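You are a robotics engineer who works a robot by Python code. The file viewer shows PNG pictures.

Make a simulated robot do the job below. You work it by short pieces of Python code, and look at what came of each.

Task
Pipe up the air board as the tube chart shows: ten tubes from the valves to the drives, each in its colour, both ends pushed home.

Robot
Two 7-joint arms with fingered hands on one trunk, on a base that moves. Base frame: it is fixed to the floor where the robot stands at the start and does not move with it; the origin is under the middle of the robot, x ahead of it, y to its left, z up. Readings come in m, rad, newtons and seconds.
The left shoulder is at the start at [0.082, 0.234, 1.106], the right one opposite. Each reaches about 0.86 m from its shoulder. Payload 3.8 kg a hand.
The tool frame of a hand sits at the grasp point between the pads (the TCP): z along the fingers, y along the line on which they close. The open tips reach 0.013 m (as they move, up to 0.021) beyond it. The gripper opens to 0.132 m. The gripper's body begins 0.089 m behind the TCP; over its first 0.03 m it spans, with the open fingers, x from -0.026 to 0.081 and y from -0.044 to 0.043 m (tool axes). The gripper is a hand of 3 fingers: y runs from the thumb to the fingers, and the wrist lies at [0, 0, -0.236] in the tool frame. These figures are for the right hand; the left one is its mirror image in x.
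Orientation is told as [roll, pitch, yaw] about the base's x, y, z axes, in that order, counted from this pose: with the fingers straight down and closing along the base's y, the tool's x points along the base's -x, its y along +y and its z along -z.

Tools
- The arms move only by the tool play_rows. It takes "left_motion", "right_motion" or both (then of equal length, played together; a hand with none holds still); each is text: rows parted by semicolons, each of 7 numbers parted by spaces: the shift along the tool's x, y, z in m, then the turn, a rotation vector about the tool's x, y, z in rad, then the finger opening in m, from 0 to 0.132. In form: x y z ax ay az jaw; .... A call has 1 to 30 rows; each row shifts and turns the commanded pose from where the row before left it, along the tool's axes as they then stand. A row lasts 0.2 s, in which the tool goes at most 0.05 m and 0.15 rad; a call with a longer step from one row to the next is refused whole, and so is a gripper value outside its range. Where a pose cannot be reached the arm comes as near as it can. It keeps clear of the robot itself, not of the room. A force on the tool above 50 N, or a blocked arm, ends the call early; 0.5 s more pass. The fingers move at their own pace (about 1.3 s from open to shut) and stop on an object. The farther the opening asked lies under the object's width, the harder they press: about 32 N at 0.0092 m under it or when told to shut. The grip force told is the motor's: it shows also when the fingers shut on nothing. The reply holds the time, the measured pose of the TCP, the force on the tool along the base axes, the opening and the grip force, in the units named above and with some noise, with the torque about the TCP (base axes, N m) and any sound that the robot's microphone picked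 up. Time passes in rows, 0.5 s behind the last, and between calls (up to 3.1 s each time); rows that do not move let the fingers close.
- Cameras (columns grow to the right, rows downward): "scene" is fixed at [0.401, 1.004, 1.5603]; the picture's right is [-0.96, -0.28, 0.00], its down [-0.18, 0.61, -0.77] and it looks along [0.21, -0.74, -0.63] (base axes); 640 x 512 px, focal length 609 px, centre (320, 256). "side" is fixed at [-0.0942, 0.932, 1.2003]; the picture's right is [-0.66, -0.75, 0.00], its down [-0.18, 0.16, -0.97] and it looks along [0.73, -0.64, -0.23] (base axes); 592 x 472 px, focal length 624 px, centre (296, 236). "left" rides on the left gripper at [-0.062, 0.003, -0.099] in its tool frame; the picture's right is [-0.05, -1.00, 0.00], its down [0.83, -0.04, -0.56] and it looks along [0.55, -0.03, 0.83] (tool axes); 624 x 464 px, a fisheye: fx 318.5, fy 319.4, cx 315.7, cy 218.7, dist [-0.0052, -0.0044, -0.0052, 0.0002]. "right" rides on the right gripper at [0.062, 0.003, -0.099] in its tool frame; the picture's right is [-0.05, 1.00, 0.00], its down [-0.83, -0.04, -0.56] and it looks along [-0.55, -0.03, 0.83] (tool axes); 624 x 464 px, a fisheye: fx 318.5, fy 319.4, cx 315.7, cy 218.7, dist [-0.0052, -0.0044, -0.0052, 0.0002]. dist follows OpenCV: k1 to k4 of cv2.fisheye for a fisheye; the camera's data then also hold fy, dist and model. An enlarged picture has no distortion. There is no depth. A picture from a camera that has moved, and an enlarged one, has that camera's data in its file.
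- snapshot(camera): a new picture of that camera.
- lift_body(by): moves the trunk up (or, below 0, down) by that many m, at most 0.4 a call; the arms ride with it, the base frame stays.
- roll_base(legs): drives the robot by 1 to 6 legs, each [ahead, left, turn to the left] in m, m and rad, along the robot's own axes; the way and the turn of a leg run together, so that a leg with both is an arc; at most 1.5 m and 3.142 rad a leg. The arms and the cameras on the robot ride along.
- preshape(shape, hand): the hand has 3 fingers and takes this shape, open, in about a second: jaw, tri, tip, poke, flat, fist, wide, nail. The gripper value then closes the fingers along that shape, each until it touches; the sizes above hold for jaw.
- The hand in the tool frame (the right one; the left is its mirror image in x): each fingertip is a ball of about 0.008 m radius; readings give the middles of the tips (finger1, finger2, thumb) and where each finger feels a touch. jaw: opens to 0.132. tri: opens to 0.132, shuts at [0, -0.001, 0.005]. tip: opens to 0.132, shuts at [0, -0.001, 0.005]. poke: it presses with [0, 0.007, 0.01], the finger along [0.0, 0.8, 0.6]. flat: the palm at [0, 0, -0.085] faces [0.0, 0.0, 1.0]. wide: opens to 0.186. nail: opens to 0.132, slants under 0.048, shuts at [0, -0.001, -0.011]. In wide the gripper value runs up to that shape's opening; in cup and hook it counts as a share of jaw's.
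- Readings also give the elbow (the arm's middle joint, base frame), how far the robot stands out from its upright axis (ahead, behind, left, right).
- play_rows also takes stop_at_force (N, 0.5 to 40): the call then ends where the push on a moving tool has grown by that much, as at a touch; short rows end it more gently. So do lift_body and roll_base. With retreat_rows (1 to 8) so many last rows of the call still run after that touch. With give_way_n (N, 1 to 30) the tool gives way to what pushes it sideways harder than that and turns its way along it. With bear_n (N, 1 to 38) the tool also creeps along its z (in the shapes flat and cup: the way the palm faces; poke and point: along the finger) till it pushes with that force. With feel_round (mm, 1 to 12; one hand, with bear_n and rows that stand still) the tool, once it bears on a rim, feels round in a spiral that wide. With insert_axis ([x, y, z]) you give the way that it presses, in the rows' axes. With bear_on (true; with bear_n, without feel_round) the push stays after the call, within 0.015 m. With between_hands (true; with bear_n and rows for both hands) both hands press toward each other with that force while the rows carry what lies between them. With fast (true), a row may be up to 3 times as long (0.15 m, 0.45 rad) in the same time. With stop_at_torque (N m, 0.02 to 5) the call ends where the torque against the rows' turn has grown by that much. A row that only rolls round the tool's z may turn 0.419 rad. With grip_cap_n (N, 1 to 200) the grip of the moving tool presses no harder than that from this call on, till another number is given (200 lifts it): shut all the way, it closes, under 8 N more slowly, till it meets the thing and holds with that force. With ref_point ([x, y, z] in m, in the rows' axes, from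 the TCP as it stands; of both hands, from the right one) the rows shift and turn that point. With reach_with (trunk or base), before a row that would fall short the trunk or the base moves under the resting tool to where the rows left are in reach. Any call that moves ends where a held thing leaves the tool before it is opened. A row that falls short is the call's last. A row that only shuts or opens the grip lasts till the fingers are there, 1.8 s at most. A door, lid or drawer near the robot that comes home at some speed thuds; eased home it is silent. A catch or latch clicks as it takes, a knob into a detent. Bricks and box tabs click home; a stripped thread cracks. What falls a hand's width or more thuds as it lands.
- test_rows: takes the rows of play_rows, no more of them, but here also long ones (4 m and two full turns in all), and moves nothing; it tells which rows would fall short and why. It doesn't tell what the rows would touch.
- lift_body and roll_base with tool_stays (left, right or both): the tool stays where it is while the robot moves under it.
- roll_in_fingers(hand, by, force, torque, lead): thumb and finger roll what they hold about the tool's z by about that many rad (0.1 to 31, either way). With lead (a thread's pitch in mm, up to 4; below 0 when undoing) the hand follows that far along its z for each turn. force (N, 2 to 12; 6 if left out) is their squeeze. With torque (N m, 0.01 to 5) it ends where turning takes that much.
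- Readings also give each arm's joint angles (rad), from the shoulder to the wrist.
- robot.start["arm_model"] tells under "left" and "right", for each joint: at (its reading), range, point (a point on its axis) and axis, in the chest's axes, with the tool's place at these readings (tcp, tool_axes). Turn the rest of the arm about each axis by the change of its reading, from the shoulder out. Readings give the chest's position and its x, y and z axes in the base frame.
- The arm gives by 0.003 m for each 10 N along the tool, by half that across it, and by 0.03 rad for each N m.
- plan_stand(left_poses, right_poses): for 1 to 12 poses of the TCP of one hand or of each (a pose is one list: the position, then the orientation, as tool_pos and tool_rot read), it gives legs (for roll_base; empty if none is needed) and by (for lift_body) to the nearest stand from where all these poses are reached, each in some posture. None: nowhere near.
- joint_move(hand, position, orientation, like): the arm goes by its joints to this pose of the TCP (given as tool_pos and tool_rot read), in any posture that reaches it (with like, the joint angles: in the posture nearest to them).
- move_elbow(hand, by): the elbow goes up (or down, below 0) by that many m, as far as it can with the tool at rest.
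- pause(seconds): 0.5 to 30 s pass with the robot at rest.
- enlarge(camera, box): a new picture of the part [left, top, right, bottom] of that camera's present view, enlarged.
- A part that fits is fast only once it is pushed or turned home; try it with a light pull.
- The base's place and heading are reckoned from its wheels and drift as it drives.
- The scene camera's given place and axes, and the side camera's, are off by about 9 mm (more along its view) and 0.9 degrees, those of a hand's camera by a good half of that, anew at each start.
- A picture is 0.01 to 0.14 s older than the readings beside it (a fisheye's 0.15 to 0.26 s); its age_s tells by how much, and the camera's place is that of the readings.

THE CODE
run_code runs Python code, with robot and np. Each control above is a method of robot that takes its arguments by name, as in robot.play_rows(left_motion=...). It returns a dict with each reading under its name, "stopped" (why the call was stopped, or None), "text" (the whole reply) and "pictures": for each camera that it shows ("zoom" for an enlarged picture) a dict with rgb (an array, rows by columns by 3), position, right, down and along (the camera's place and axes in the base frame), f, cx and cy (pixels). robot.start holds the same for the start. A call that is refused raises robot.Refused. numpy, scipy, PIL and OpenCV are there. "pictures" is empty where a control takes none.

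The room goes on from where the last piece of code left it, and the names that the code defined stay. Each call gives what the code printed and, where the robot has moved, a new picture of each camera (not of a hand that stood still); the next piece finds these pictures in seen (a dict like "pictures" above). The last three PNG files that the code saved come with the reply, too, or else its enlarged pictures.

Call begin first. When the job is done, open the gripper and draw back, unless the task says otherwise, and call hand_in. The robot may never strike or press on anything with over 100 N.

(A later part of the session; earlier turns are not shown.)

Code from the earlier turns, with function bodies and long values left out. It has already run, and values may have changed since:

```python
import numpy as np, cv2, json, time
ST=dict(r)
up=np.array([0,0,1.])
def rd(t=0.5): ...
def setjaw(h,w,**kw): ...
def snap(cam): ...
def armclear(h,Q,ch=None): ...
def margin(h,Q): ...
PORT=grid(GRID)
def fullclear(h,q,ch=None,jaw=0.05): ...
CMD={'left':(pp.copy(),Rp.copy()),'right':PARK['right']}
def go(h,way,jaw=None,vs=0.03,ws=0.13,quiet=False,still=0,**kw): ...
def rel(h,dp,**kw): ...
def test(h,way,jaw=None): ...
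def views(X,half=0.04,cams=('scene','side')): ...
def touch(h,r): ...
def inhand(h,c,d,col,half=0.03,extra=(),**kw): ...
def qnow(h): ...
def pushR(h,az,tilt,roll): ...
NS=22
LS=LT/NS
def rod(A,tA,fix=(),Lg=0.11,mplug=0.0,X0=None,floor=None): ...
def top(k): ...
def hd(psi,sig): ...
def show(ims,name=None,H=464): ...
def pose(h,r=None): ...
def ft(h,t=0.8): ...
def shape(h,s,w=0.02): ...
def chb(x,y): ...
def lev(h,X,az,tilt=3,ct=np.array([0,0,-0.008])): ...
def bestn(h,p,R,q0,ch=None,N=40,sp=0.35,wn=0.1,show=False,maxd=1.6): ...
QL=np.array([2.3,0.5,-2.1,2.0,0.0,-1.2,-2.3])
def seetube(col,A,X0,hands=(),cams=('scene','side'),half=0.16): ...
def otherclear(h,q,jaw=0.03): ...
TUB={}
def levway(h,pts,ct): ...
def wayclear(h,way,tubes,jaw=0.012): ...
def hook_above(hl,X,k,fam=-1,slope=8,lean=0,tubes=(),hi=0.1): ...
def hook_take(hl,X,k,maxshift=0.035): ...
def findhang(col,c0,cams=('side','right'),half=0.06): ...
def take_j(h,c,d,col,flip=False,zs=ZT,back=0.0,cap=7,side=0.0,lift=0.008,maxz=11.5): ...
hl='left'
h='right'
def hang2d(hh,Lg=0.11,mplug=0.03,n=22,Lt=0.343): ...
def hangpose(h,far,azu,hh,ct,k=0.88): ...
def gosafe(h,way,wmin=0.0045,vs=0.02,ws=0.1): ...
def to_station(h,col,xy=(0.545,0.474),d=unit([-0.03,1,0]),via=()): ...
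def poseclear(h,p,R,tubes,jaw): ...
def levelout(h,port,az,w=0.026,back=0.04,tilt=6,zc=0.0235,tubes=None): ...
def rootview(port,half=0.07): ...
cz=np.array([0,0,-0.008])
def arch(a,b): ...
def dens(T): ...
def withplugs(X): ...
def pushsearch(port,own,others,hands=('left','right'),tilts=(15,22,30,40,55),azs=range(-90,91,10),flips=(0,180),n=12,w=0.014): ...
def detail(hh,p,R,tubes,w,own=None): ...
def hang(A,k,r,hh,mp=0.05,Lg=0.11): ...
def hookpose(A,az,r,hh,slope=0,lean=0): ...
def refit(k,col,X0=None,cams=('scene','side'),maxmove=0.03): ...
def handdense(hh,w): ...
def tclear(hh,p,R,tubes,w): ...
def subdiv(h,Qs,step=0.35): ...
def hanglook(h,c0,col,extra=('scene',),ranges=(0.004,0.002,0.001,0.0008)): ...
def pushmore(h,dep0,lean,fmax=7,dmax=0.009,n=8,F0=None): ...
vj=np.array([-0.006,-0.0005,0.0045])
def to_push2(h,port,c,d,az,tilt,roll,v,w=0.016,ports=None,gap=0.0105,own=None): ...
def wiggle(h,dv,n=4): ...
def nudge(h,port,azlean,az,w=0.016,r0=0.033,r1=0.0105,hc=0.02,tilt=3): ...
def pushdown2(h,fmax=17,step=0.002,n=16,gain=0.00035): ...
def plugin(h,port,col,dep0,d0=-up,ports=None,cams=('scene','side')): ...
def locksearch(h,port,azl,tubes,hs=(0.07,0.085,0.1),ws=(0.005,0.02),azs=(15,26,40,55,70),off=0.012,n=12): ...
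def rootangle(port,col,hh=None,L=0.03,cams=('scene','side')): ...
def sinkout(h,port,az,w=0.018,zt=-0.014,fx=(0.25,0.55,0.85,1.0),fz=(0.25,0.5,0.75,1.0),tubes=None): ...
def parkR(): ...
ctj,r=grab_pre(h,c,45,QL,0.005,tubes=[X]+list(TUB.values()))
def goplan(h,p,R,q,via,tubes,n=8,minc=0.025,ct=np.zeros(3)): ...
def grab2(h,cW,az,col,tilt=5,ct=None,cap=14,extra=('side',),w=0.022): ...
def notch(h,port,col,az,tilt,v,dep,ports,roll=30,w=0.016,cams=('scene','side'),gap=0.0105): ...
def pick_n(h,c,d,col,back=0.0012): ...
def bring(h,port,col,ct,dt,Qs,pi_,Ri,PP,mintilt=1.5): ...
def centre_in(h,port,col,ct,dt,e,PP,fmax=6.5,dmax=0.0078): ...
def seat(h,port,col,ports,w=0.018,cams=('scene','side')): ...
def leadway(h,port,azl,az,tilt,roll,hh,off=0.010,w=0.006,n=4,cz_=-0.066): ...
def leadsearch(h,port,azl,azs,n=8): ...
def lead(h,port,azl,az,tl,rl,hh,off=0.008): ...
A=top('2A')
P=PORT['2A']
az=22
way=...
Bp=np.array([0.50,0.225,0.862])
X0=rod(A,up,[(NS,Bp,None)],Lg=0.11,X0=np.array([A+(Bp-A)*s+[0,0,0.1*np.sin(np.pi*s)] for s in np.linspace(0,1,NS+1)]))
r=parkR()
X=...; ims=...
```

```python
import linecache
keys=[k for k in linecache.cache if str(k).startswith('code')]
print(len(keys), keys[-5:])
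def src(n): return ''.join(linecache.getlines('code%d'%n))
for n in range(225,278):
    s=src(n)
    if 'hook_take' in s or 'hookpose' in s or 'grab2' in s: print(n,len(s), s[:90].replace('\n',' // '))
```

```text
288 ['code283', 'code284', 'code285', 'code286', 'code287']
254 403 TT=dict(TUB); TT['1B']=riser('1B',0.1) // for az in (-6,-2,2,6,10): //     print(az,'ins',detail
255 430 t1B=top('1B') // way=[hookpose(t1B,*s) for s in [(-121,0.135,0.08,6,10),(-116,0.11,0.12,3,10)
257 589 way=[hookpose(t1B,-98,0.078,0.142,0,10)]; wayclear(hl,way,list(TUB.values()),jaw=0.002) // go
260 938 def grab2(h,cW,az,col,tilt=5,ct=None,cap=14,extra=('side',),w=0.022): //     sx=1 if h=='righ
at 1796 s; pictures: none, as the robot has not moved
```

```python
A0=np.zeros(3); t2A=top('2A')
def hang3(A,az,k,r,hh):
    Y=hang(A0,k,r,hh); return np.array([A+hd(az,0)*y[0]+[0,0,y[2]] for y in Y])
def tt_clear(Xa,tubes): 
    return {k:round(float(np.linalg.norm(dens(dens(Xa))[:,None]-dens(dens(T))[None],axis=-1).min()*1e3-6)) for k,T in tubes.items()}
for (k,r_,hh) in ((12,0.08,0.15),(12,0.06,0.165),(12,0.07,0.16),(11,0.06,0.15),(11,0.05,0.16)):
    for az in (-90,-70,-55):
        Y=hang3(t2A,az,k,r_,hh); Pp=hookpose(t2A,az,r_,hh,0,10)
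        q=bestn(hl,*Pp,qnow(hl),N=30,sp=0.8,maxd=4)
        print(k,r_,hh,az,'plug',np.round(Y[-1]-[0,0,0.012],3),tt_clear(Y,TUB),'|',detail(hl,*Pp,TUB,0.002),None if q is None else round(float(margin(hl,q)),2))
r=hook_above(hl,X,12,lean=10,tubes=list(TUB.values()))
if r is not None:
    X,ims=seetube('yellow',t2A,X); show(ims)
```

```text
12 0.08 0.15 -90 plug [0.66  0.24  0.985] {'g_a': 64, 'b_a': 17, 'b_b': 19, 'g_b': 46} | g_a Tmid 97 | b_a Tmid 46 | b_b Tmid 41 | g_b cam 90 | wall Tkn 148 0.47
12 0.08 0.15 -70 plug [0.734 0.254 0.985] {'g_a': 64, 'b_a': 21, 'b_b': 19, 'g_b': 46} | g_a Tmid 74 | b_a Ttip 35 | b_b Tmid 29 | g_b Tmid 78 | wall Tkn 122 0.44
12 0.08 0.15 -55 plug [0.784 0.28  0.985] {'g_a': 64, 'b_a': 32, 'b_b': 38, 'g_b': 46} | g_a Tmid 58 | b_a F2tip 28 | b_b Ttip 22 | g_b Tmid 61 | wall Tkn 109 0.5
12 0.06 0.165 -90 plug [0.66  0.251 1.026] {'g_a': 64, 'b_a': 21, 'b_b': 23, 'g_b': 46} | g_a Tmid 91 | b_a Tmid 52 | b_b Tmid 52 | g_b F2tip 82 | wall Tkn 147 0.51
12 0.06 0.165 -70 plug [0.73  0.264 1.026] {'g_a': 64, 'b_a': 15, 'b_b': 8, 'g_b': 46} | g_a Tmid 73 | b_a Ttip 44 | b_b Tmid 45 | g_b Tmid 66 | wall Tkn 128 0.47
12 0.06 0.165 -55 plug [0.778 0.288 1.026] {'g_a': 64, 'b_a': 29, 'b_b': 24, 'g_b': 46} | g_a Tmid 59 | b_a Ttip 38 | b_b Ttip 42 | g_b Tmid 52 | wall Tkn 119 0.4
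12 0.07 0.16 -90 plug [0.66  0.244 1.012] {'g_a': 64, 'b_a': 20, 'b_b': 20, 'g_b': 46} | g_a Tmid 95 | b_a Tmid 50 | b_b Tmid 48 | g_b Tmid 91 | wall Tkn 147 0.49
12 0.07 0.16 -70 plug [0.733 0.257 1.012] {'g_a': 64, 'b_a': 18, 'b_b': 11, 'g_b': 46} | g_a Tmid 75 | b_a Ttip 40 | b_b Tmid 39 | g_b Tmid 73 | wall Tkn 125 0.48
12 0.07 0.16 -55 plug [0.782 0.282 1.012] {'g_a': 64, 'b_a': 34, 'b_b': 30, 'g_b': 46} | g_a Tmid 60 | b_a Ttip 34 | b_b Ttip 34 | g_b Tmid 57 | wall Tkn 114 0.42
11 0.06 0.15 -90 plug [0.66  0.247 0.984] {'g_a': 64, 'b_a': 14, 'b_b': 21, 'g_b': 46} | g_a Tmid 83 | b_a Tmid 38 | b_b Tmid 39 | g_b Tmid 79 | wall Tkn 147 0.49
11 0.06 0.15 -70 plug [0.732 0.259 0.984] {'g_a': 64, 'b_a': 18, 'b_b': 21, 'g_b': 46} | g_a Tmid 63 | b_a Ttip 30 | b_b Tmid 31 | g_b Tmid 61 | wall Tkn 128 0.48
11 0.06 0.15 -55 plug [0.781 0.285 0.984] {'g_a': 64, 'b_a': 36, 'b_b': 40, 'g_b': 46} | g_a Tmid 49 | b_a Ttip 24 | b_b Tmid 29 | g_b Tmid 46 | wall Tkn 119 0.46
11 0.05 0.16 -90 plug [0.66  0.249 1.02 ] {'g_a': 64, 'b_a': 20, 'b_b': 22, 'g_b': 46} | g_a Tmid 81 | b_a Tmid 45 | b_b Tmid 48 | g_b Tmid 71 | wall Tkn 147 0.48
11 0.05 0.16 -70 plug [0.731 0.261 1.02 ] {'g_a': 64, 'b_a': 16, 'b_b': 9, 'g_b': 46} | g_a Tmid 64 | b_a Tmid 38 | b_b Tmid 42 | g_b Tmid 55 | wall Tkn 131 0.46
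11 0.05 0.16 -55 plug [0.779 0.287 1.02 ] {'g_a': 64, 'b_a': 31, 'b_b': 26, 'g_b': 46} | g_a Tmid 52 | b_a Ttip 34 | b_b Tmid 42 | g_b Tmid 42 | wall Tkn 125 0.47
left [ 2.37  0.92 -1.51  1.87  1.79 -1.47 -2.26] marg 0.53 clear 0.188 elbow [0.45 0.6  1.26]
jmove left 0.124 bottle 0.187 stopped None [2.328, 0.923, -1.431, 1.873, 1.759, -1.531, -2.248] err [-0.7  0.4 -0.2]
at 1799 s; pictures: scene, left, side, v0174.png
```

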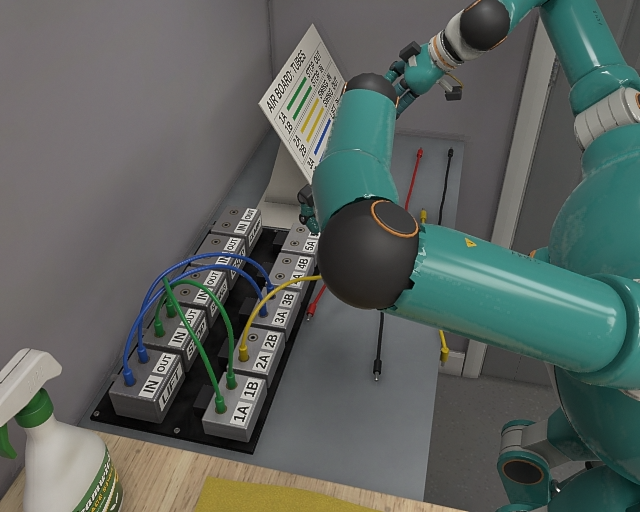

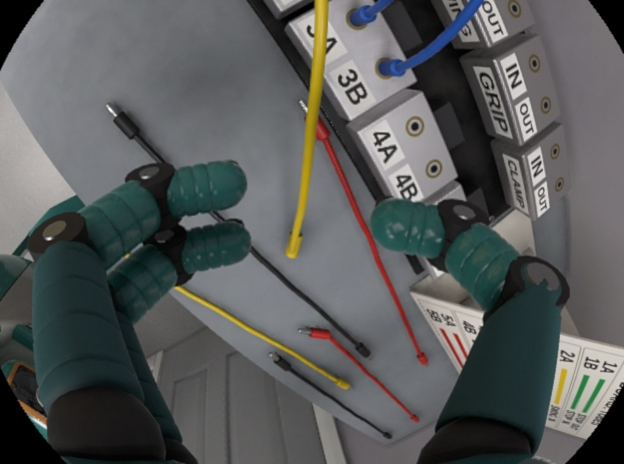

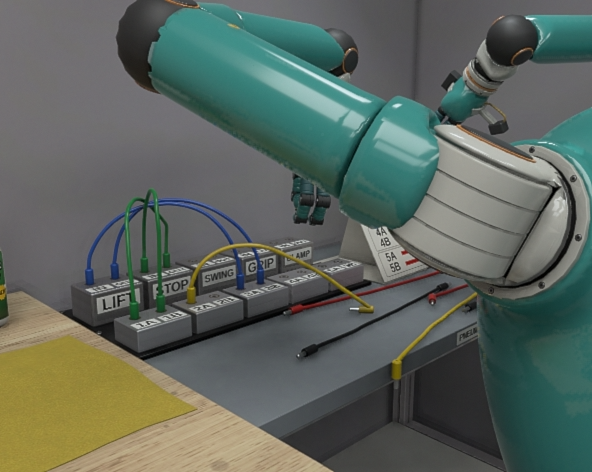

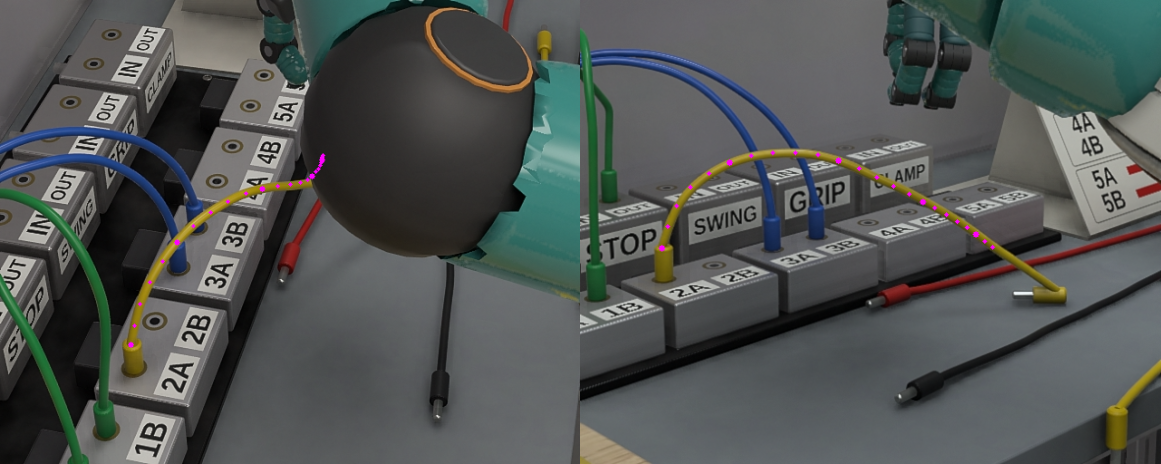

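```python
Xe=np.array([[0.66,0.457,0.916],[0.655,0.445,0.944],[0.645,0.423,0.964],[0.633,0.396,0.972],[0.618,0.368,0.971],[0.603,0.343,0.962],[0.588,0.319,0.948],[0.575,0.296,0.933],[0.561,0.273,0.915],[0.548,0.252,0.896],[0.536,0.231,0.877],[0.523,0.21,0.859]])
X=np.array([np.interp(np.arange(23),np.arange(0,23,2),Xe[:,i]) for i in range(3)]).T
p0,Rh=CMD[hl]; ph=X[12]+Rh[:,2]*0.035; print(detail(hl,ph,Rh,TUB,0.04))
if tclear(hl,ph,Rh,list(TUB.values()),0.04)>0.006:
    ok=hook_take(hl,X,12); print(ok,ft(hl)[0])
show([P['rgb'] for P in views(X[12],0.12,('side',))]+[snap('left')['rgb']])
```

```text
g_a cam 143 | b_a Ttip 65 | b_b Tmid 34 | g_b cam 118 | valves Ttip 29
room 0.129 tubes [0.065]
room 0.029 tubes [0.017]
True [ 0.12  0.2  -0.09]
at 1805 s; pictures: scene, left, side, v0175.png
```

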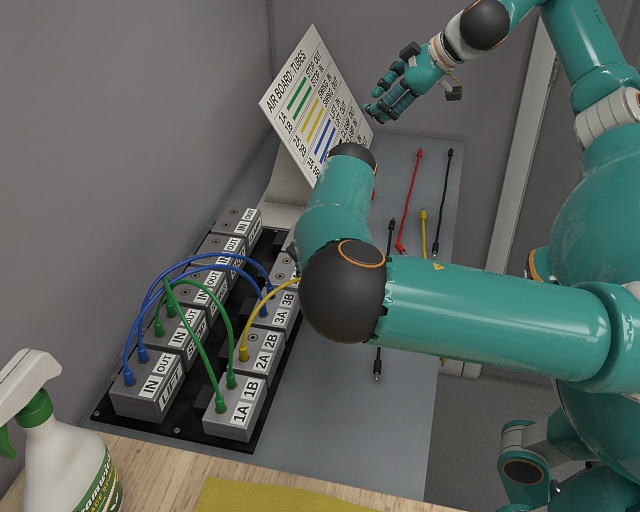

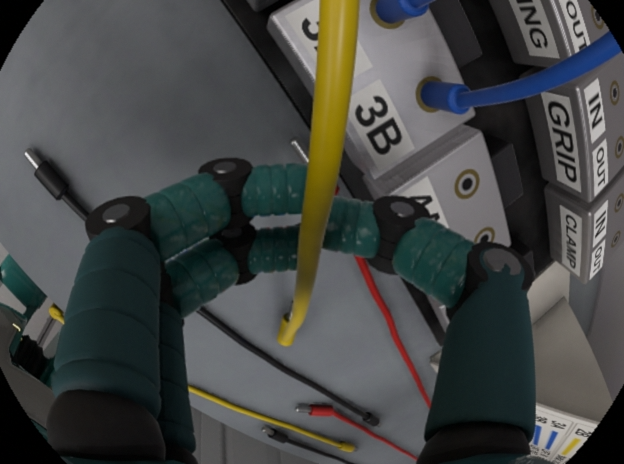

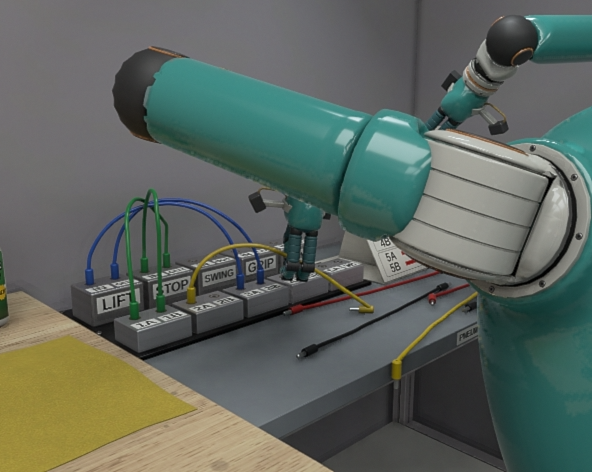

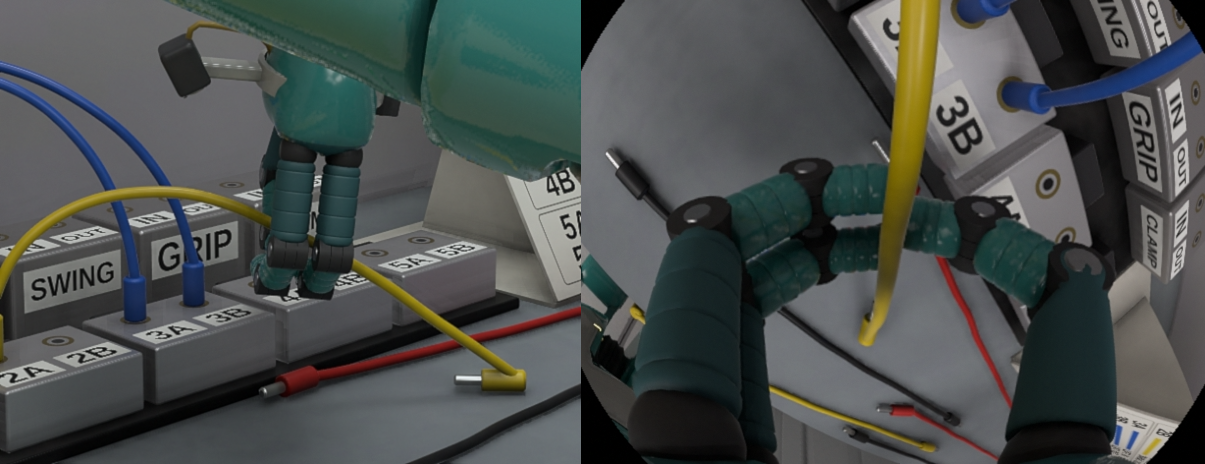

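```python
way=[hookpose(t2A,*s) for s in [(-118,0.135,0.08,6,10),(-116,0.11,0.12,3,10),(-110,0.082,0.152,0,10)]]
wayclear(hl,way,list(TUB.values()),jaw=0.002); tt=test(hl,way); print(tt[:150])
if 'every row' in tt:
    for P in way:
        go(hl,P,vs=0.01,ws=0.06,quiet=True); print(ft(hl)[0],end=' ')
    rd(2.0)
    c,ims=findhang('yellow',t2A+hd(-114,0)*0.215+[0,0,0.075],cams=('side','left'),half=0.06); print(c); show(ims+[P['rgb'] for P in views(np.array([0.64,0.37,1.0]),0.13,('side',))])
```

```text
room 0.032 tubes [0.139 0.06  0.039 0.101]
room 0.087 tubes [0.13  0.061 0.049 0.091]
room 0.123 tubes [0.121 0.06  0.055 0.09 ]
every row is in reach
[ 0.02 -0.35  0.03] [ 0.07  0.13 -0.52] [ 0.04  0.27 -0.84] blob [0.5722 0.2486 1.0097] [0.0007 0.0007]
plug yellow [0.5726 0.2489 1.009 ] [-0.0016  0.0233 -0.9997] inl 74 / 95 
[0.5726 0.2489 1.009 ]
at 1814 s; pictures: scene, left, side, v0176.png
```

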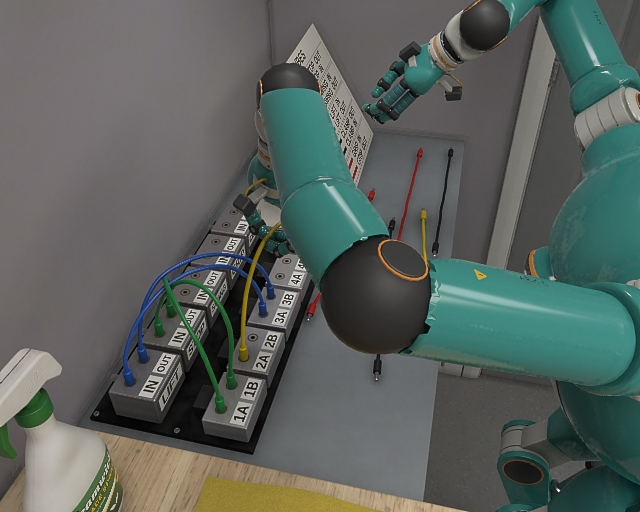

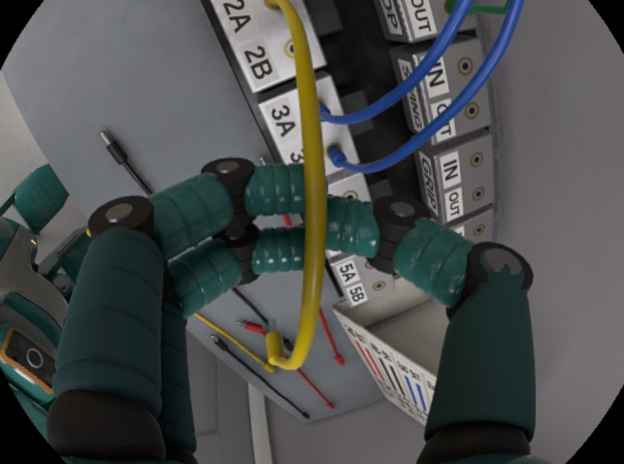

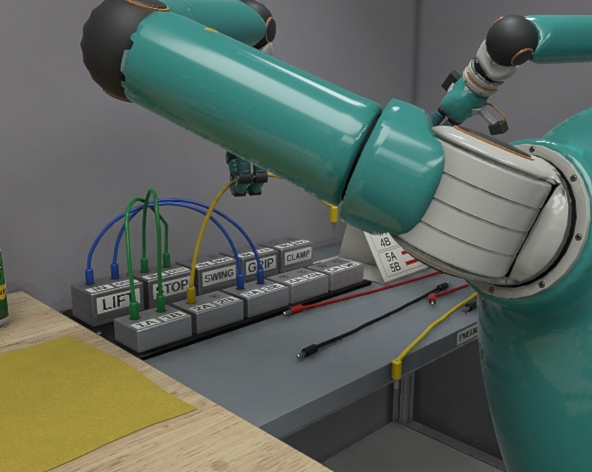

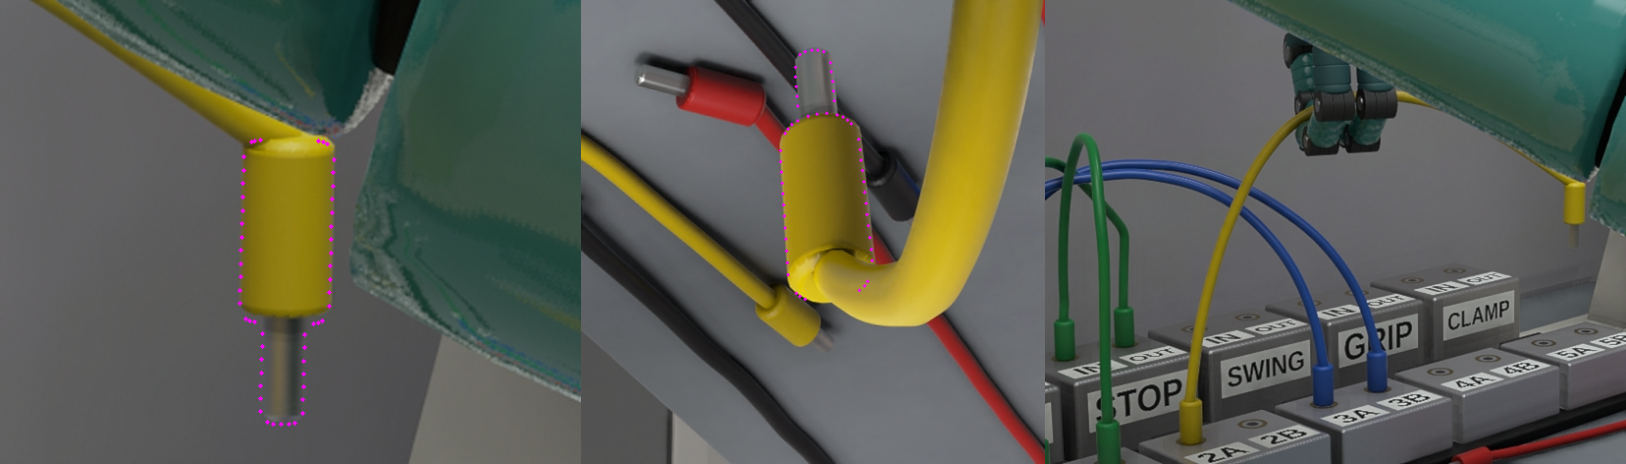

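```python
way=[hookpose(t2A,*s) for s in [(-95,0.08,0.153,0,10),(-80,0.08,0.153,0,10),(-65,0.08,0.153,0,10),(-52,0.08,0.151,0,10)]]
wayclear(hl,way,list(TUB.values()),jaw=0.002); tt=test(hl,way); print(tt[:150])
if 'every row' in tt:
    for P in way:
        go(hl,P,vs=0.008,ws=0.05,quiet=True); print(ft(hl)[0],end=' ')
    rd(2.5)
    c,ims=findhang('yellow',t2A+hd(-57,0)*0.222+[0,0,0.085],cams=('side','scene','left'),half=0.05); print(c); show(ims+[P['rgb'] for P in views(np.array([0.72,0.37,1.0]),0.13,('side',))])
```

```text
room 0.154 tubes [0.104 0.051 0.047 0.091]
room 0.134 tubes [0.087 0.043 0.037 0.09 ]
room 0.117 tubes [0.071 0.035 0.031 0.074]
room 0.106 tubes [0.055 0.027 0.022 0.058]
every row is in reach
[-0.13  0.37 -1.17] [-0.14  0.27 -0.84] [-0.15 -0.09 -1.11] [ 0.06  0.13 -0.9 ] blob [0.7827 0.2735 1.0054] [0.0004 0.0032 0.0035]
plug yellow [0.7833 0.2732 1.0056] [ 0.0001  0.0005 -1.    ] inl 86 / 134 
[0.7833 0.2732 1.0056]
at 1828 s; pictures: scene, left, side, v0177.png
```

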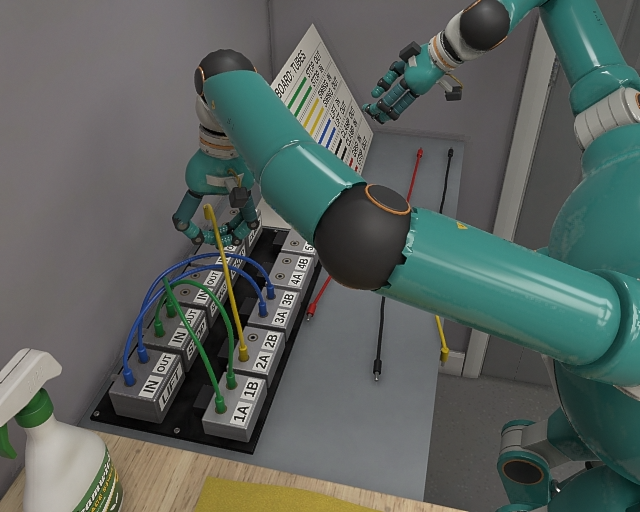

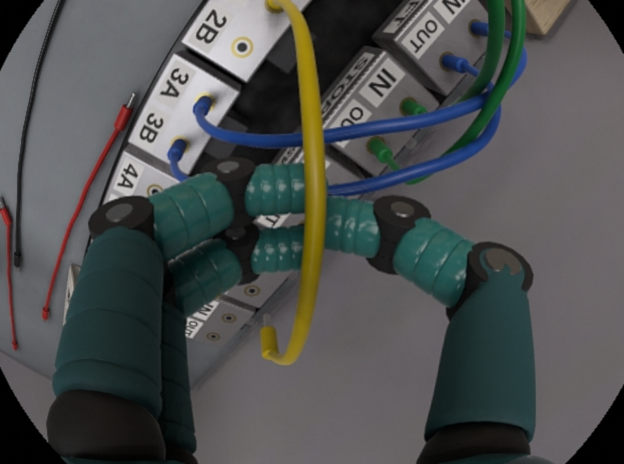

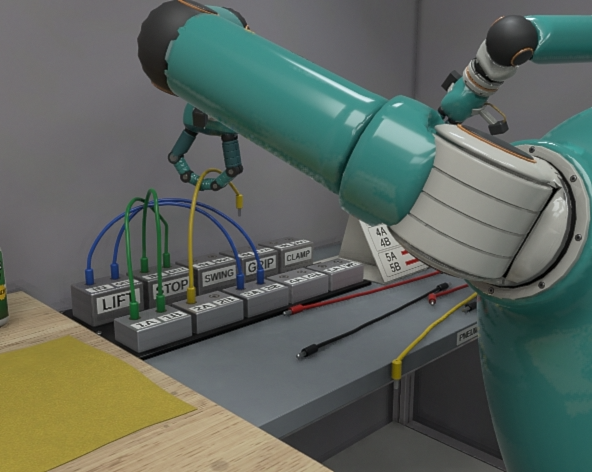

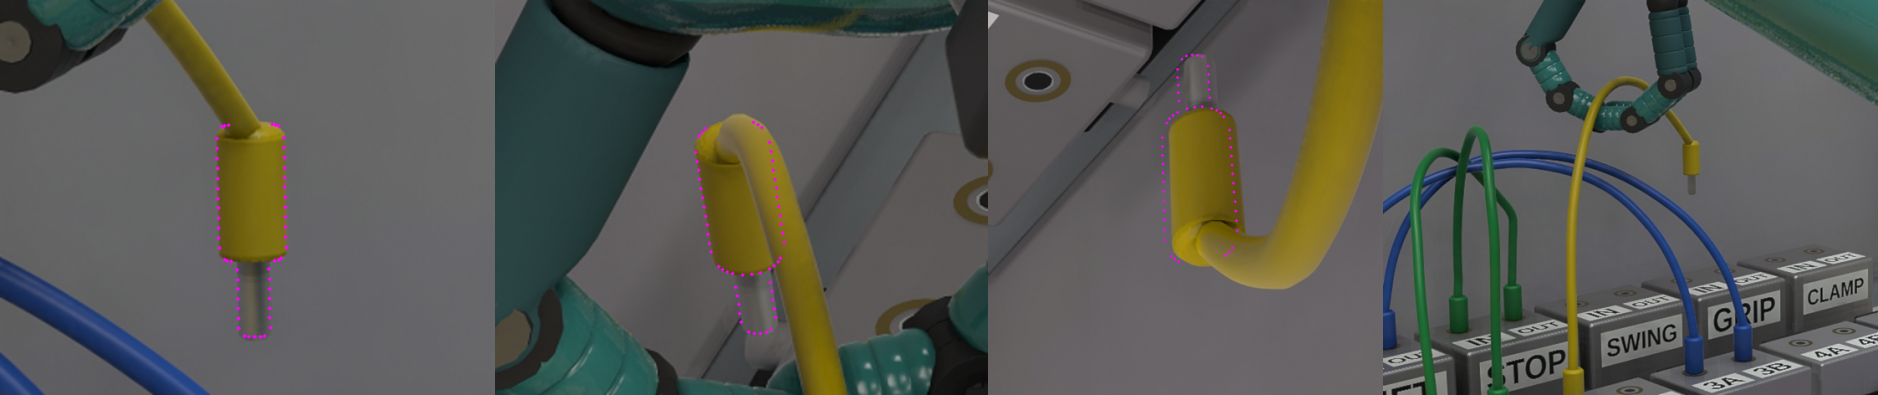

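```python
X=hang3(t2A,-53,12,0.08,0.151); X+=np.linspace(0,1,NS+1)[:,None]**3*(c+[0,0,0.012]-X[-1])
for az in (30,36,42,48,54):
    Pi=lev(h,PORT['SWING_IN']+[0,0,0.018],az,5,ctj); q=bestn(h,*Pi,QL,wn=0.02)
    print(az,'ins',detail(h,*Pi,TUB,0.008),None if q is None else (round(float(margin(h,q)),2),np.round(fullclear(h,q,None,0.008)[0],3),fullclear(h,q,None,0.008)[1]))
    R=pushR(h,az,10,30); print('    push',detail(h,top('SWING_IN')+[0,0,0.008]-R@vj,R,TUB,0.016))
    p_,R_=lev(h,c,az,5,ctj); q=bestn(h,p_-0.035*R_[:,2],R_,QL,wn=0.02); print('    grab',detail(h,p_,R_,dict(TUB,y=X[:-2]),0.03),'' if q is None else (otherclear(h,q),round(float(margin(h,q)),2)))
```

```text
Traceback (most recent call last):
  File "code293", line 4, in <module>
    print(az,'ins',detail(h,*Pi,TUB,0.008),None if q is None else (round(float(margin(h,q)),2),np.round(fullclear(h,q,None,0.008)[0],3),fullclear(h,q,None,0.008)[1]))
                                                                                                                                        ~~~~~~~~~~~~~~~~~~~~~~~~~^^^
IndexError: index 1 is out of bounds for axis 0 with size 1
at 1828 s; pictures: none, as the robot has not moved
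```

```python
for az in (30,36,42,48,54):
    Pi=lev(h,PORT['SWING_IN']+[0,0,0.018],az,5,ctj); q=bestn(h,*Pi,QL,wn=0.02)
    print(az,'ins',detail(h,*Pi,TUB,0.008),None if q is None else (round(float(margin(h,q)),2),np.round(armclear(h,q)[0],3)))
    R=pushR(h,az,10,30); print('    push',detail(h,top('SWING_IN')+[0,0,0.008]-R@vj,R,TUB,0.016))
    p_,R_=lev(h,c,az,5,ctj); q=bestn(h,p_-0.035*R_[:,2],R_,QL,wn=0.02); print('    grab',detail(h,p_,R_,dict(TUB,y=X[:-2]),0.03),'' if q is None else (otherclear(h,q),round(float(margin(h,q)),2)))
```

```text
30 ins g_a Ttip 31 | b_a p4 14 | b_b p4 -20 | g_b Tmid 68 | drives F2mid -3 (0.5, np.float64(0.03))
    push g_a Ttip 28 | b_a p4 15 | b_b p4 -22 | g_b Tmid 68 | drives Tmid 11
    grab g_a Tmid 123 | b_a Tkn 85 | b_b Tkn 56 | g_b Tmid 163 | y Ttip -6 | chart p1 66 (0.08044792620055653, 0.5)
36 ins g_a Ttip 32 | b_a p4 27 | b_b p4 -10 | g_b Tmid 71 | drives F2mid -3 (0.51, np.float64(0.024))
    push g_a Ttip 30 | b_a p4 27 | b_b p4 -9 | g_b Ttip 69 | drives Tmid 11
    grab g_a Ttip 126 | b_a Tkn 91 | b_b Tkn 61 | g_b Tmid 166 | y Ttip -5 | chart p1 50 (0.08679788068068758, 0.5)
42 ins g_a Ttip 33 | b_a Tbase 36 | b_b p4 3 | g_b Ttip 73 | drives F2mid -3 (0.53, np.float64(0.019))
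    push g_a Ttip 31 | b_a Tbase 35 | b_b p4 3 | g_b Ttip 70 | drives Tmid 11
    grab g_a Ttip 128 | b_a Tkn 97 | b_b Tkn 66 | g_b Ttip 169 | y Ttip -4 | chart wr2 35 (0.09276846877238486, 0.51)
48 ins g_a Ttip 34 | b_a Tbase 42 | b_b p4 15 | g_b Ttip 74 | drives F2mid -3 (0.51, np.float64(0.018))
    push g_a Ttip 32 | b_a Tbase 42 | b_b p4 15 | g_b Ttip 71 | drives Tmid 11
    grab g_a Ttip 130 | b_a Tmid 101 | b_b Tkn 72 | g_b Ttip 171 | y Ttip -2 | chart wr2 16 (0.0989116457413133, 0.57)
54 ins g_a Ttip 35 | b_a Tbase 50 | b_b p4 28 | g_b Ttip 75 | drives F2mid -3 (0.5, np.float64(0.018))
    push g_a Ttip 34 | b_a Tkn 50 | b_b p4 27 | g_b Ttip 73 | drives Tmid 11
    grab g_a Ttip 132 | b_a Tmid 104 | b_b Tmid 75 | g_b Ttip 173 | y Ttip 0 | chart wr2 -3 (0.105141580461, 0.53)
at 1828 s; pictures: none, as the robot has not moved
```

```python
AZ=38; p_,R_=lev(h,c,AZ,3,ctj); pa=p_-0.04*R_[:,2]; qa=bestn(h,pa,R_,QL,wn=0.03,show=True)
pl=np.array([c+[0,0,z] for z in (-0.026,-0.013,0,0.012)])
ok=goplan(h,pa,R_,qa,[(0.575,0.11,1.05),(0.64,0.19,1.01)],[X,pl]+list(TUB.values()))
if ok:
    rd(1.0); p,R=pose(h); c1,ims=hanglook(h,R.T@(c-p),'yellow',extra=('side',),ranges=(0.006,0.004,0.002,0.001)); show(ims)
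```

```text
[ 2.19  1.07 -2.05  1.94 -0.59 -0.76 -2.23] marg 0.52 arm 0.077 all 0.039
clear 0.039 other 0.091 tubes 0.035
right at [0.7484 0.2458 1.0095] cmd-meas [-0.1 -0.6  0.5] 0.4deg F [0.0, 0.0, 0.9] w 0.0298 g 0.0 q [ 2.22  1.06 -2.08  1.94 -0.6  -0.76 -2.21]
plug in tool [-8.9 -2.4 53.2]
at 1840 s; pictures: scene, right, side, v0178.png
```

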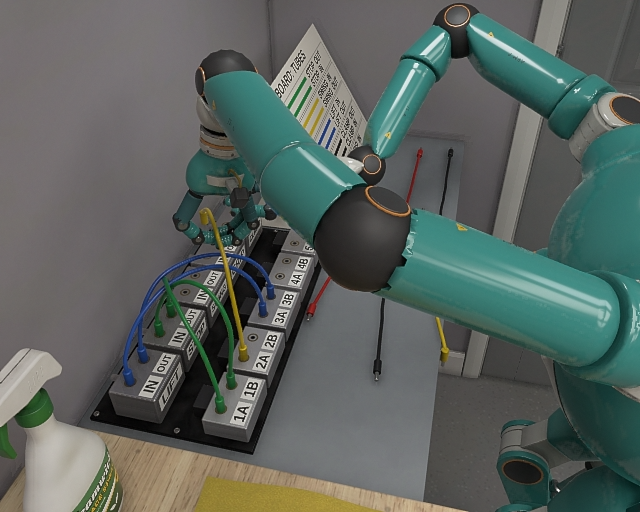

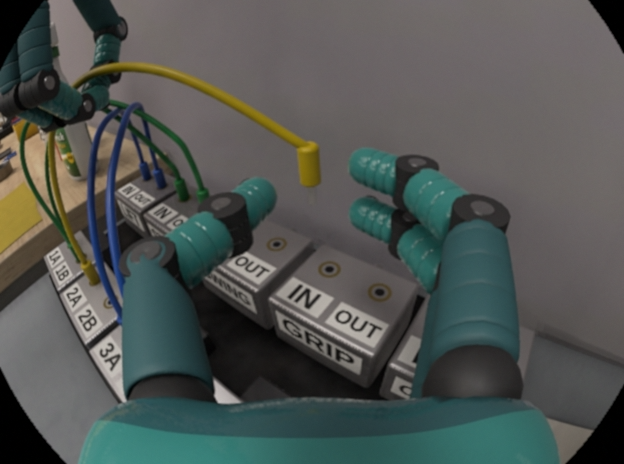

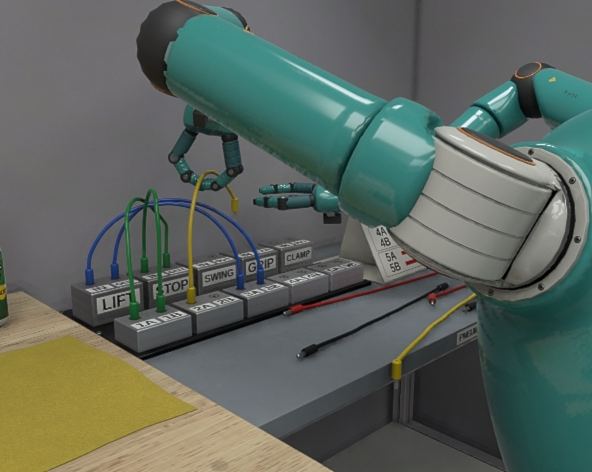

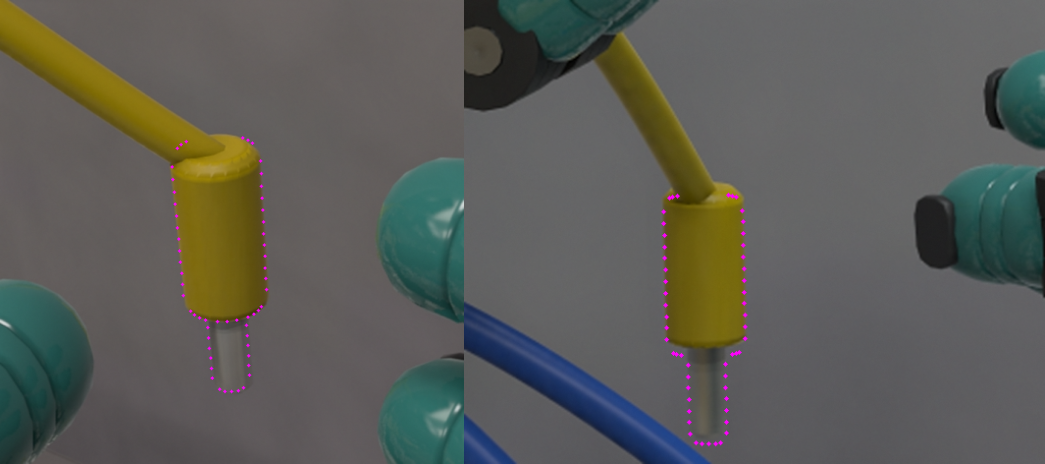

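```python
rd(2.0); c2,ims=hanglook(h,c1,'yellow',extra=('side',),ranges=(0.005,0.003,0.002,0.001))
if np.linalg.norm(c2-c1)<0.0025:
    cW=CMD[h][0]+CMD[h][1]@c2; print(cW)
    ct,dt,ims=grab2(h,cW,AZ,'yellow'); print(ct,dt)
show(ims)
```

```text
plug in tool [-10.3  -3.4  53.6]
[0.7879 0.2805 0.9968]
plug in tool [-1.4 -0.2  5.6]
plug in tool [-3.3 -0.8  6. ]
plug in tool [-1.8 -0.2  3.2]
None None
at 1852 s; pictures: scene, right, side, v0179.png
```

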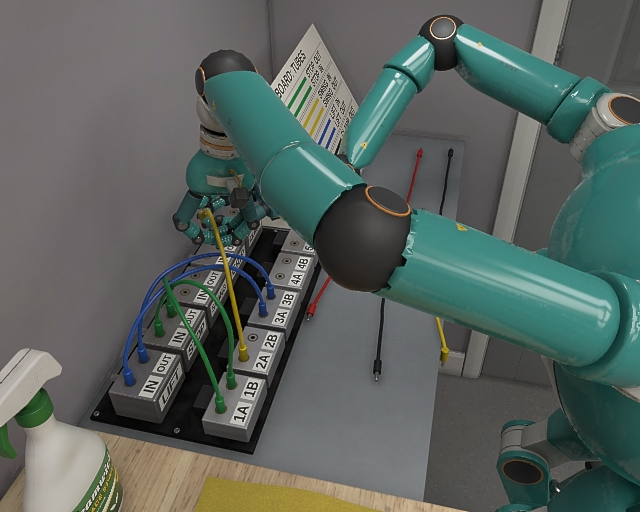

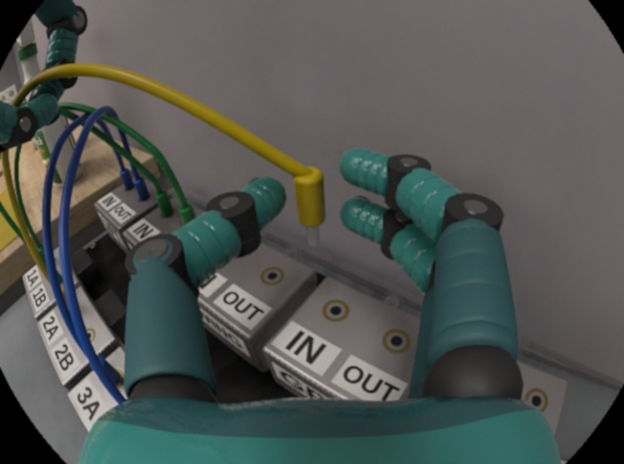

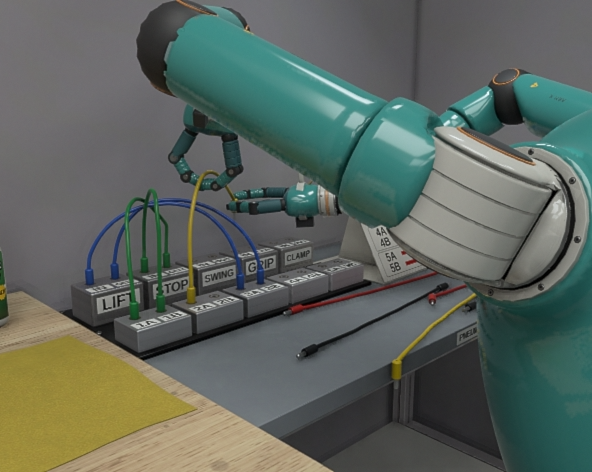

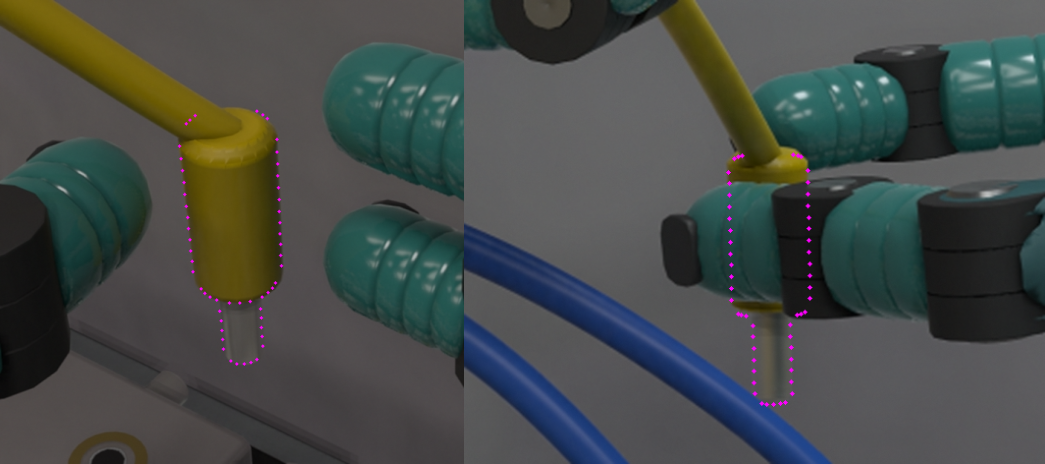

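```python
def grab3(h,col,cap=14,extra=('side',),ct=None):
    sx=1 if h=='right' else -1; ct=np.array([-0.002*sx,-0.0005,0.0048]) if ct is None else ct; R=CMD[h][1]
    for it in range(4):
        rd(1.0); cs=[]
        for j in range(2): c1,ims=hanglook(h,ct,col,extra=extra,ranges=(0.003,0.002,0.001,0.0008)); cs.append(c1)
        c1=np.mean(cs,0); dv=np.linalg.norm((c1-ct)*[0.7,0.6,1])
        if dv<0.0008: break
        if dv>0.005: return None,None,ims
        rel(h,R@(c1-ct)*0.7,vs=0.002,quiet=True)
    else: return None,None,ims
    setjaw(h,0.0,grip_cap_n=5); setjaw(h,0.0,grip_cap_n=cap); r=rd(1.0); print('w',ST[h+'_grip_width'],ST[h+'_grasp_force'],touch(h,r))
    c3,d3,ims2=inhand(h,ct,R.T@-up,col,ranges=(0.002,0.001,0.0008),prior=lambda c,d:[(c[2]-ct[2])*300,(d[2]-(R.T@-up)[2])*20])
    return c3,d3,ims+ims2
ct,dt,ims=grab3(h,'yellow'); print(ct,dt); show(ims)
```

```text
plug in tool [-1.8 -1.   4.1]
plug in tool [-1.9 -1.   4.1]
w 0.0078 13.8 [[0.0079, 0.0075, 0.0061], [-0.0099, 0.0046, 0.0062], [-0.0002, -0.0062, 0.0043]]
plug yellow [-0.0024 -0.0001  0.005 ] [-0.994  -0.0707  0.083 ] inl 31 / 36 
[-0.0024 -0.0001  0.005 ] [-0.994  -0.0707  0.083 ]
at 1858 s; pictures: scene, right, side, v0180.png
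```

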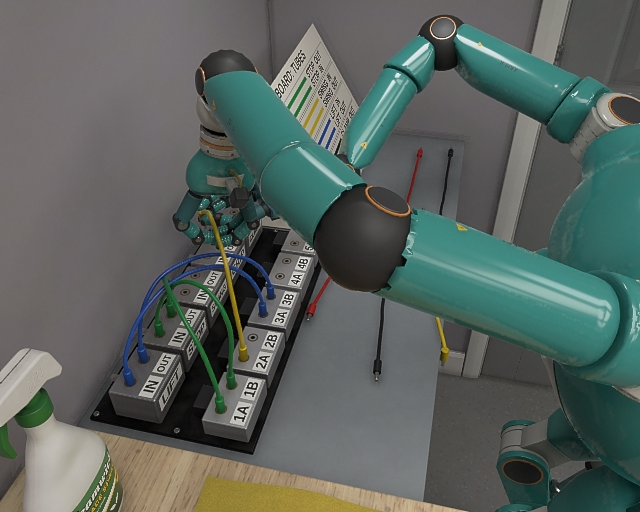

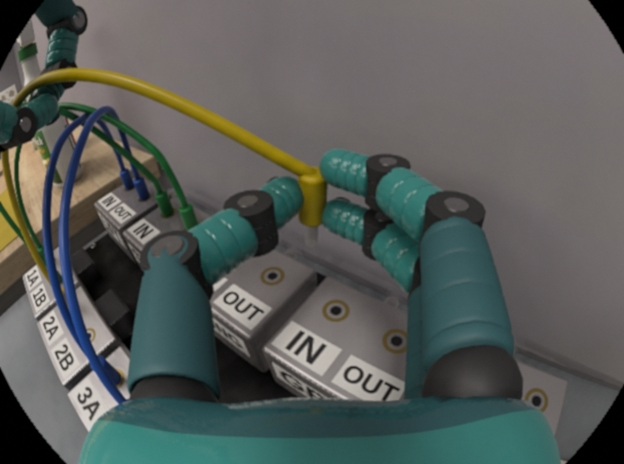

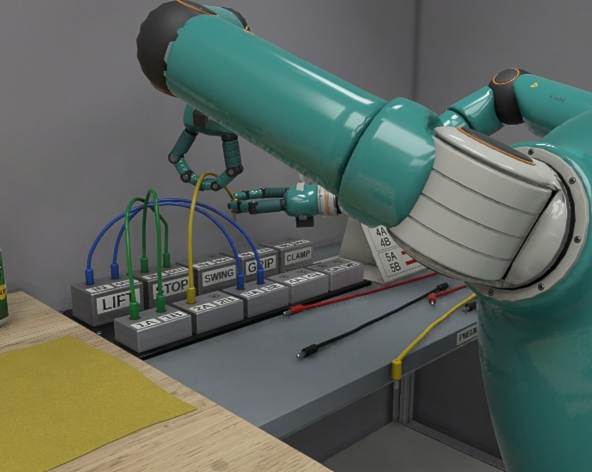

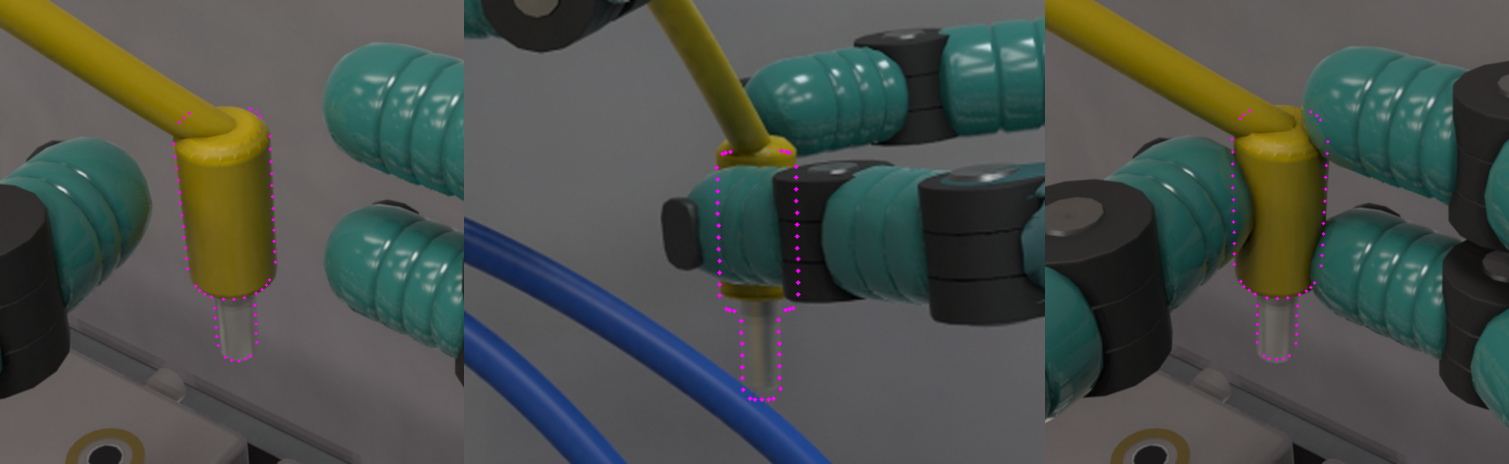

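```python
p,Rl=CMD[hl]; way=[(p+[0,0,-0.009],Rl)]; print(detail(hl,*way[0],TUB,0.04))
go(hl,way,vs=0.005,quiet=True); setjaw(hl,0.04,grip_cap_n=200); rd(0.5); print(ST[h+'_grip_width'],ft(hl)[0])
show([P['rgb'] for P in views(np.array([0.72,0.39,1.05]),0.09)]+[snap('left')['rgb']])
```

```text
g_a Tmid 44 | b_a Ttip 22 | b_b Ttip 12 | g_b Tmid 49 | wall Tkn 99
0.0077 [ 0.06 -0.17 -0.67]
at 1864 s; pictures: scene, left, side, v0181.png
```

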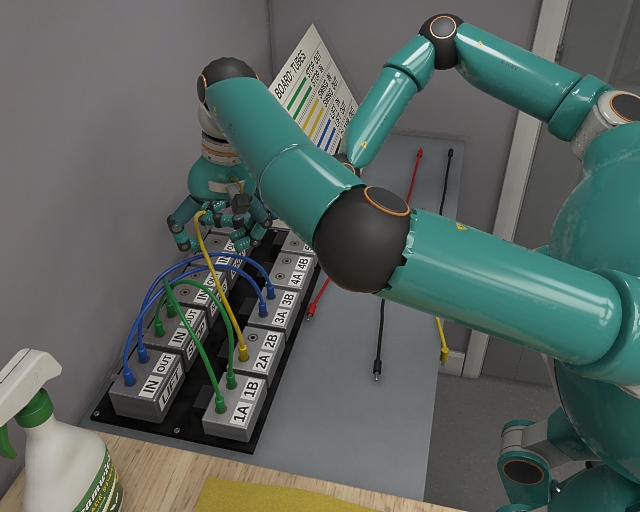

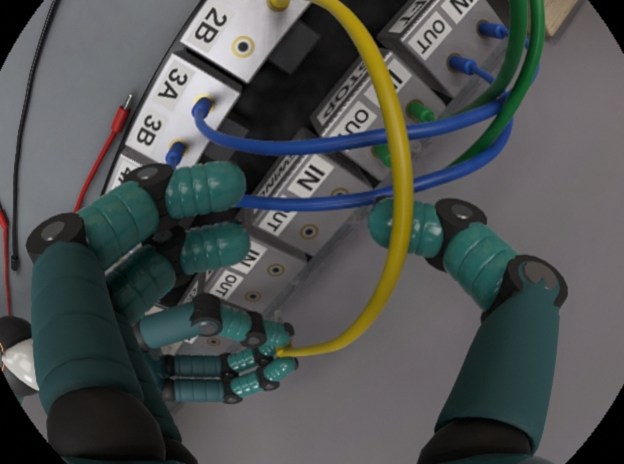

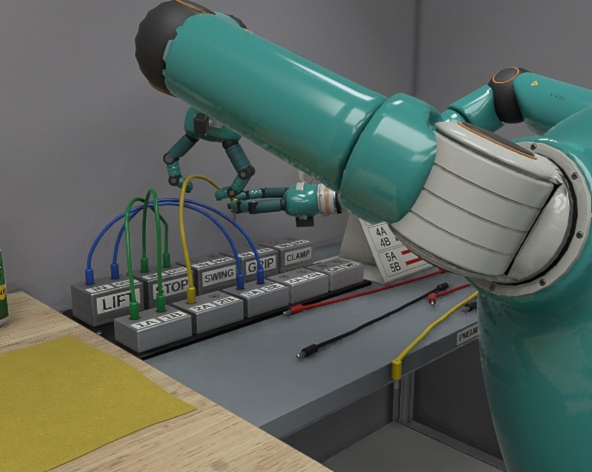

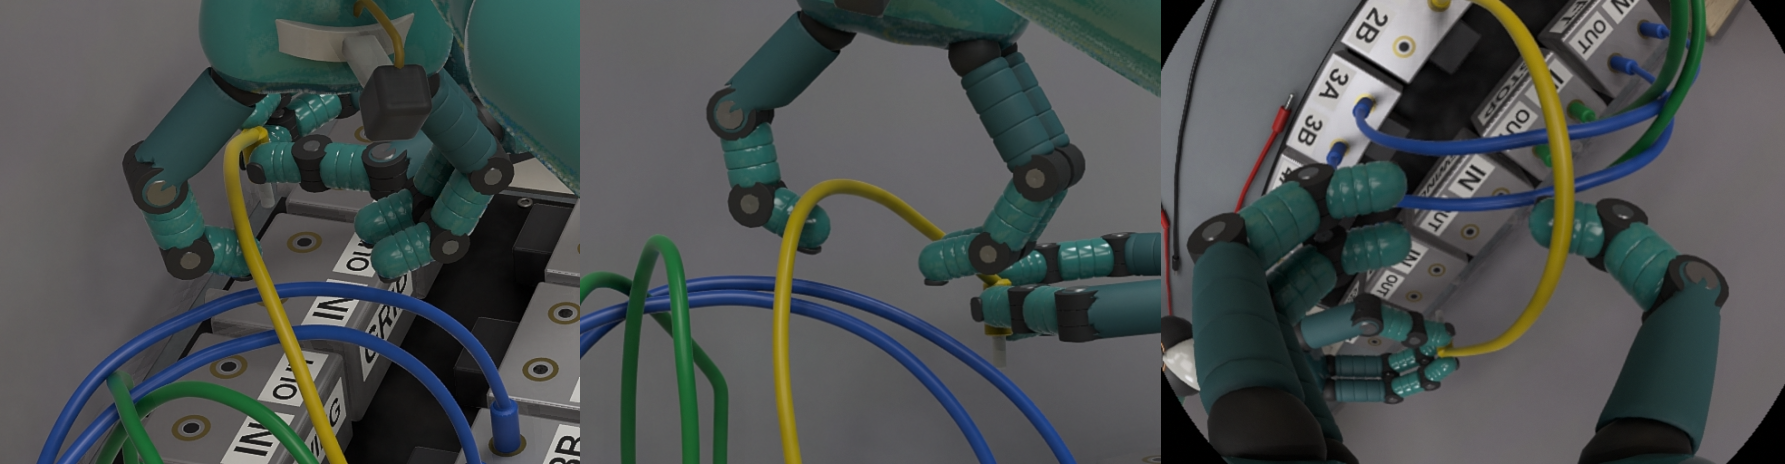

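```python
print(otherclear(h,qnow(h)))
rel(h,[-0.004,0.02,0.016],vs=0.006,quiet=True); print(ST[h+'_grip_width'],otherclear(h,qnow(h)))
rel(hl,[0,0,-0.004],vs=0.004,quiet=True); rd(1.0)
show([P['rgb'] for P in views(np.array([0.72,0.39,1.05]),0.09)]+[snap('left')['rgb']])
```

```text
0.07066821718968708
0.0077 0.047449108046910306
at 1867 s; pictures: scene, right, left, side, v0182.png
```

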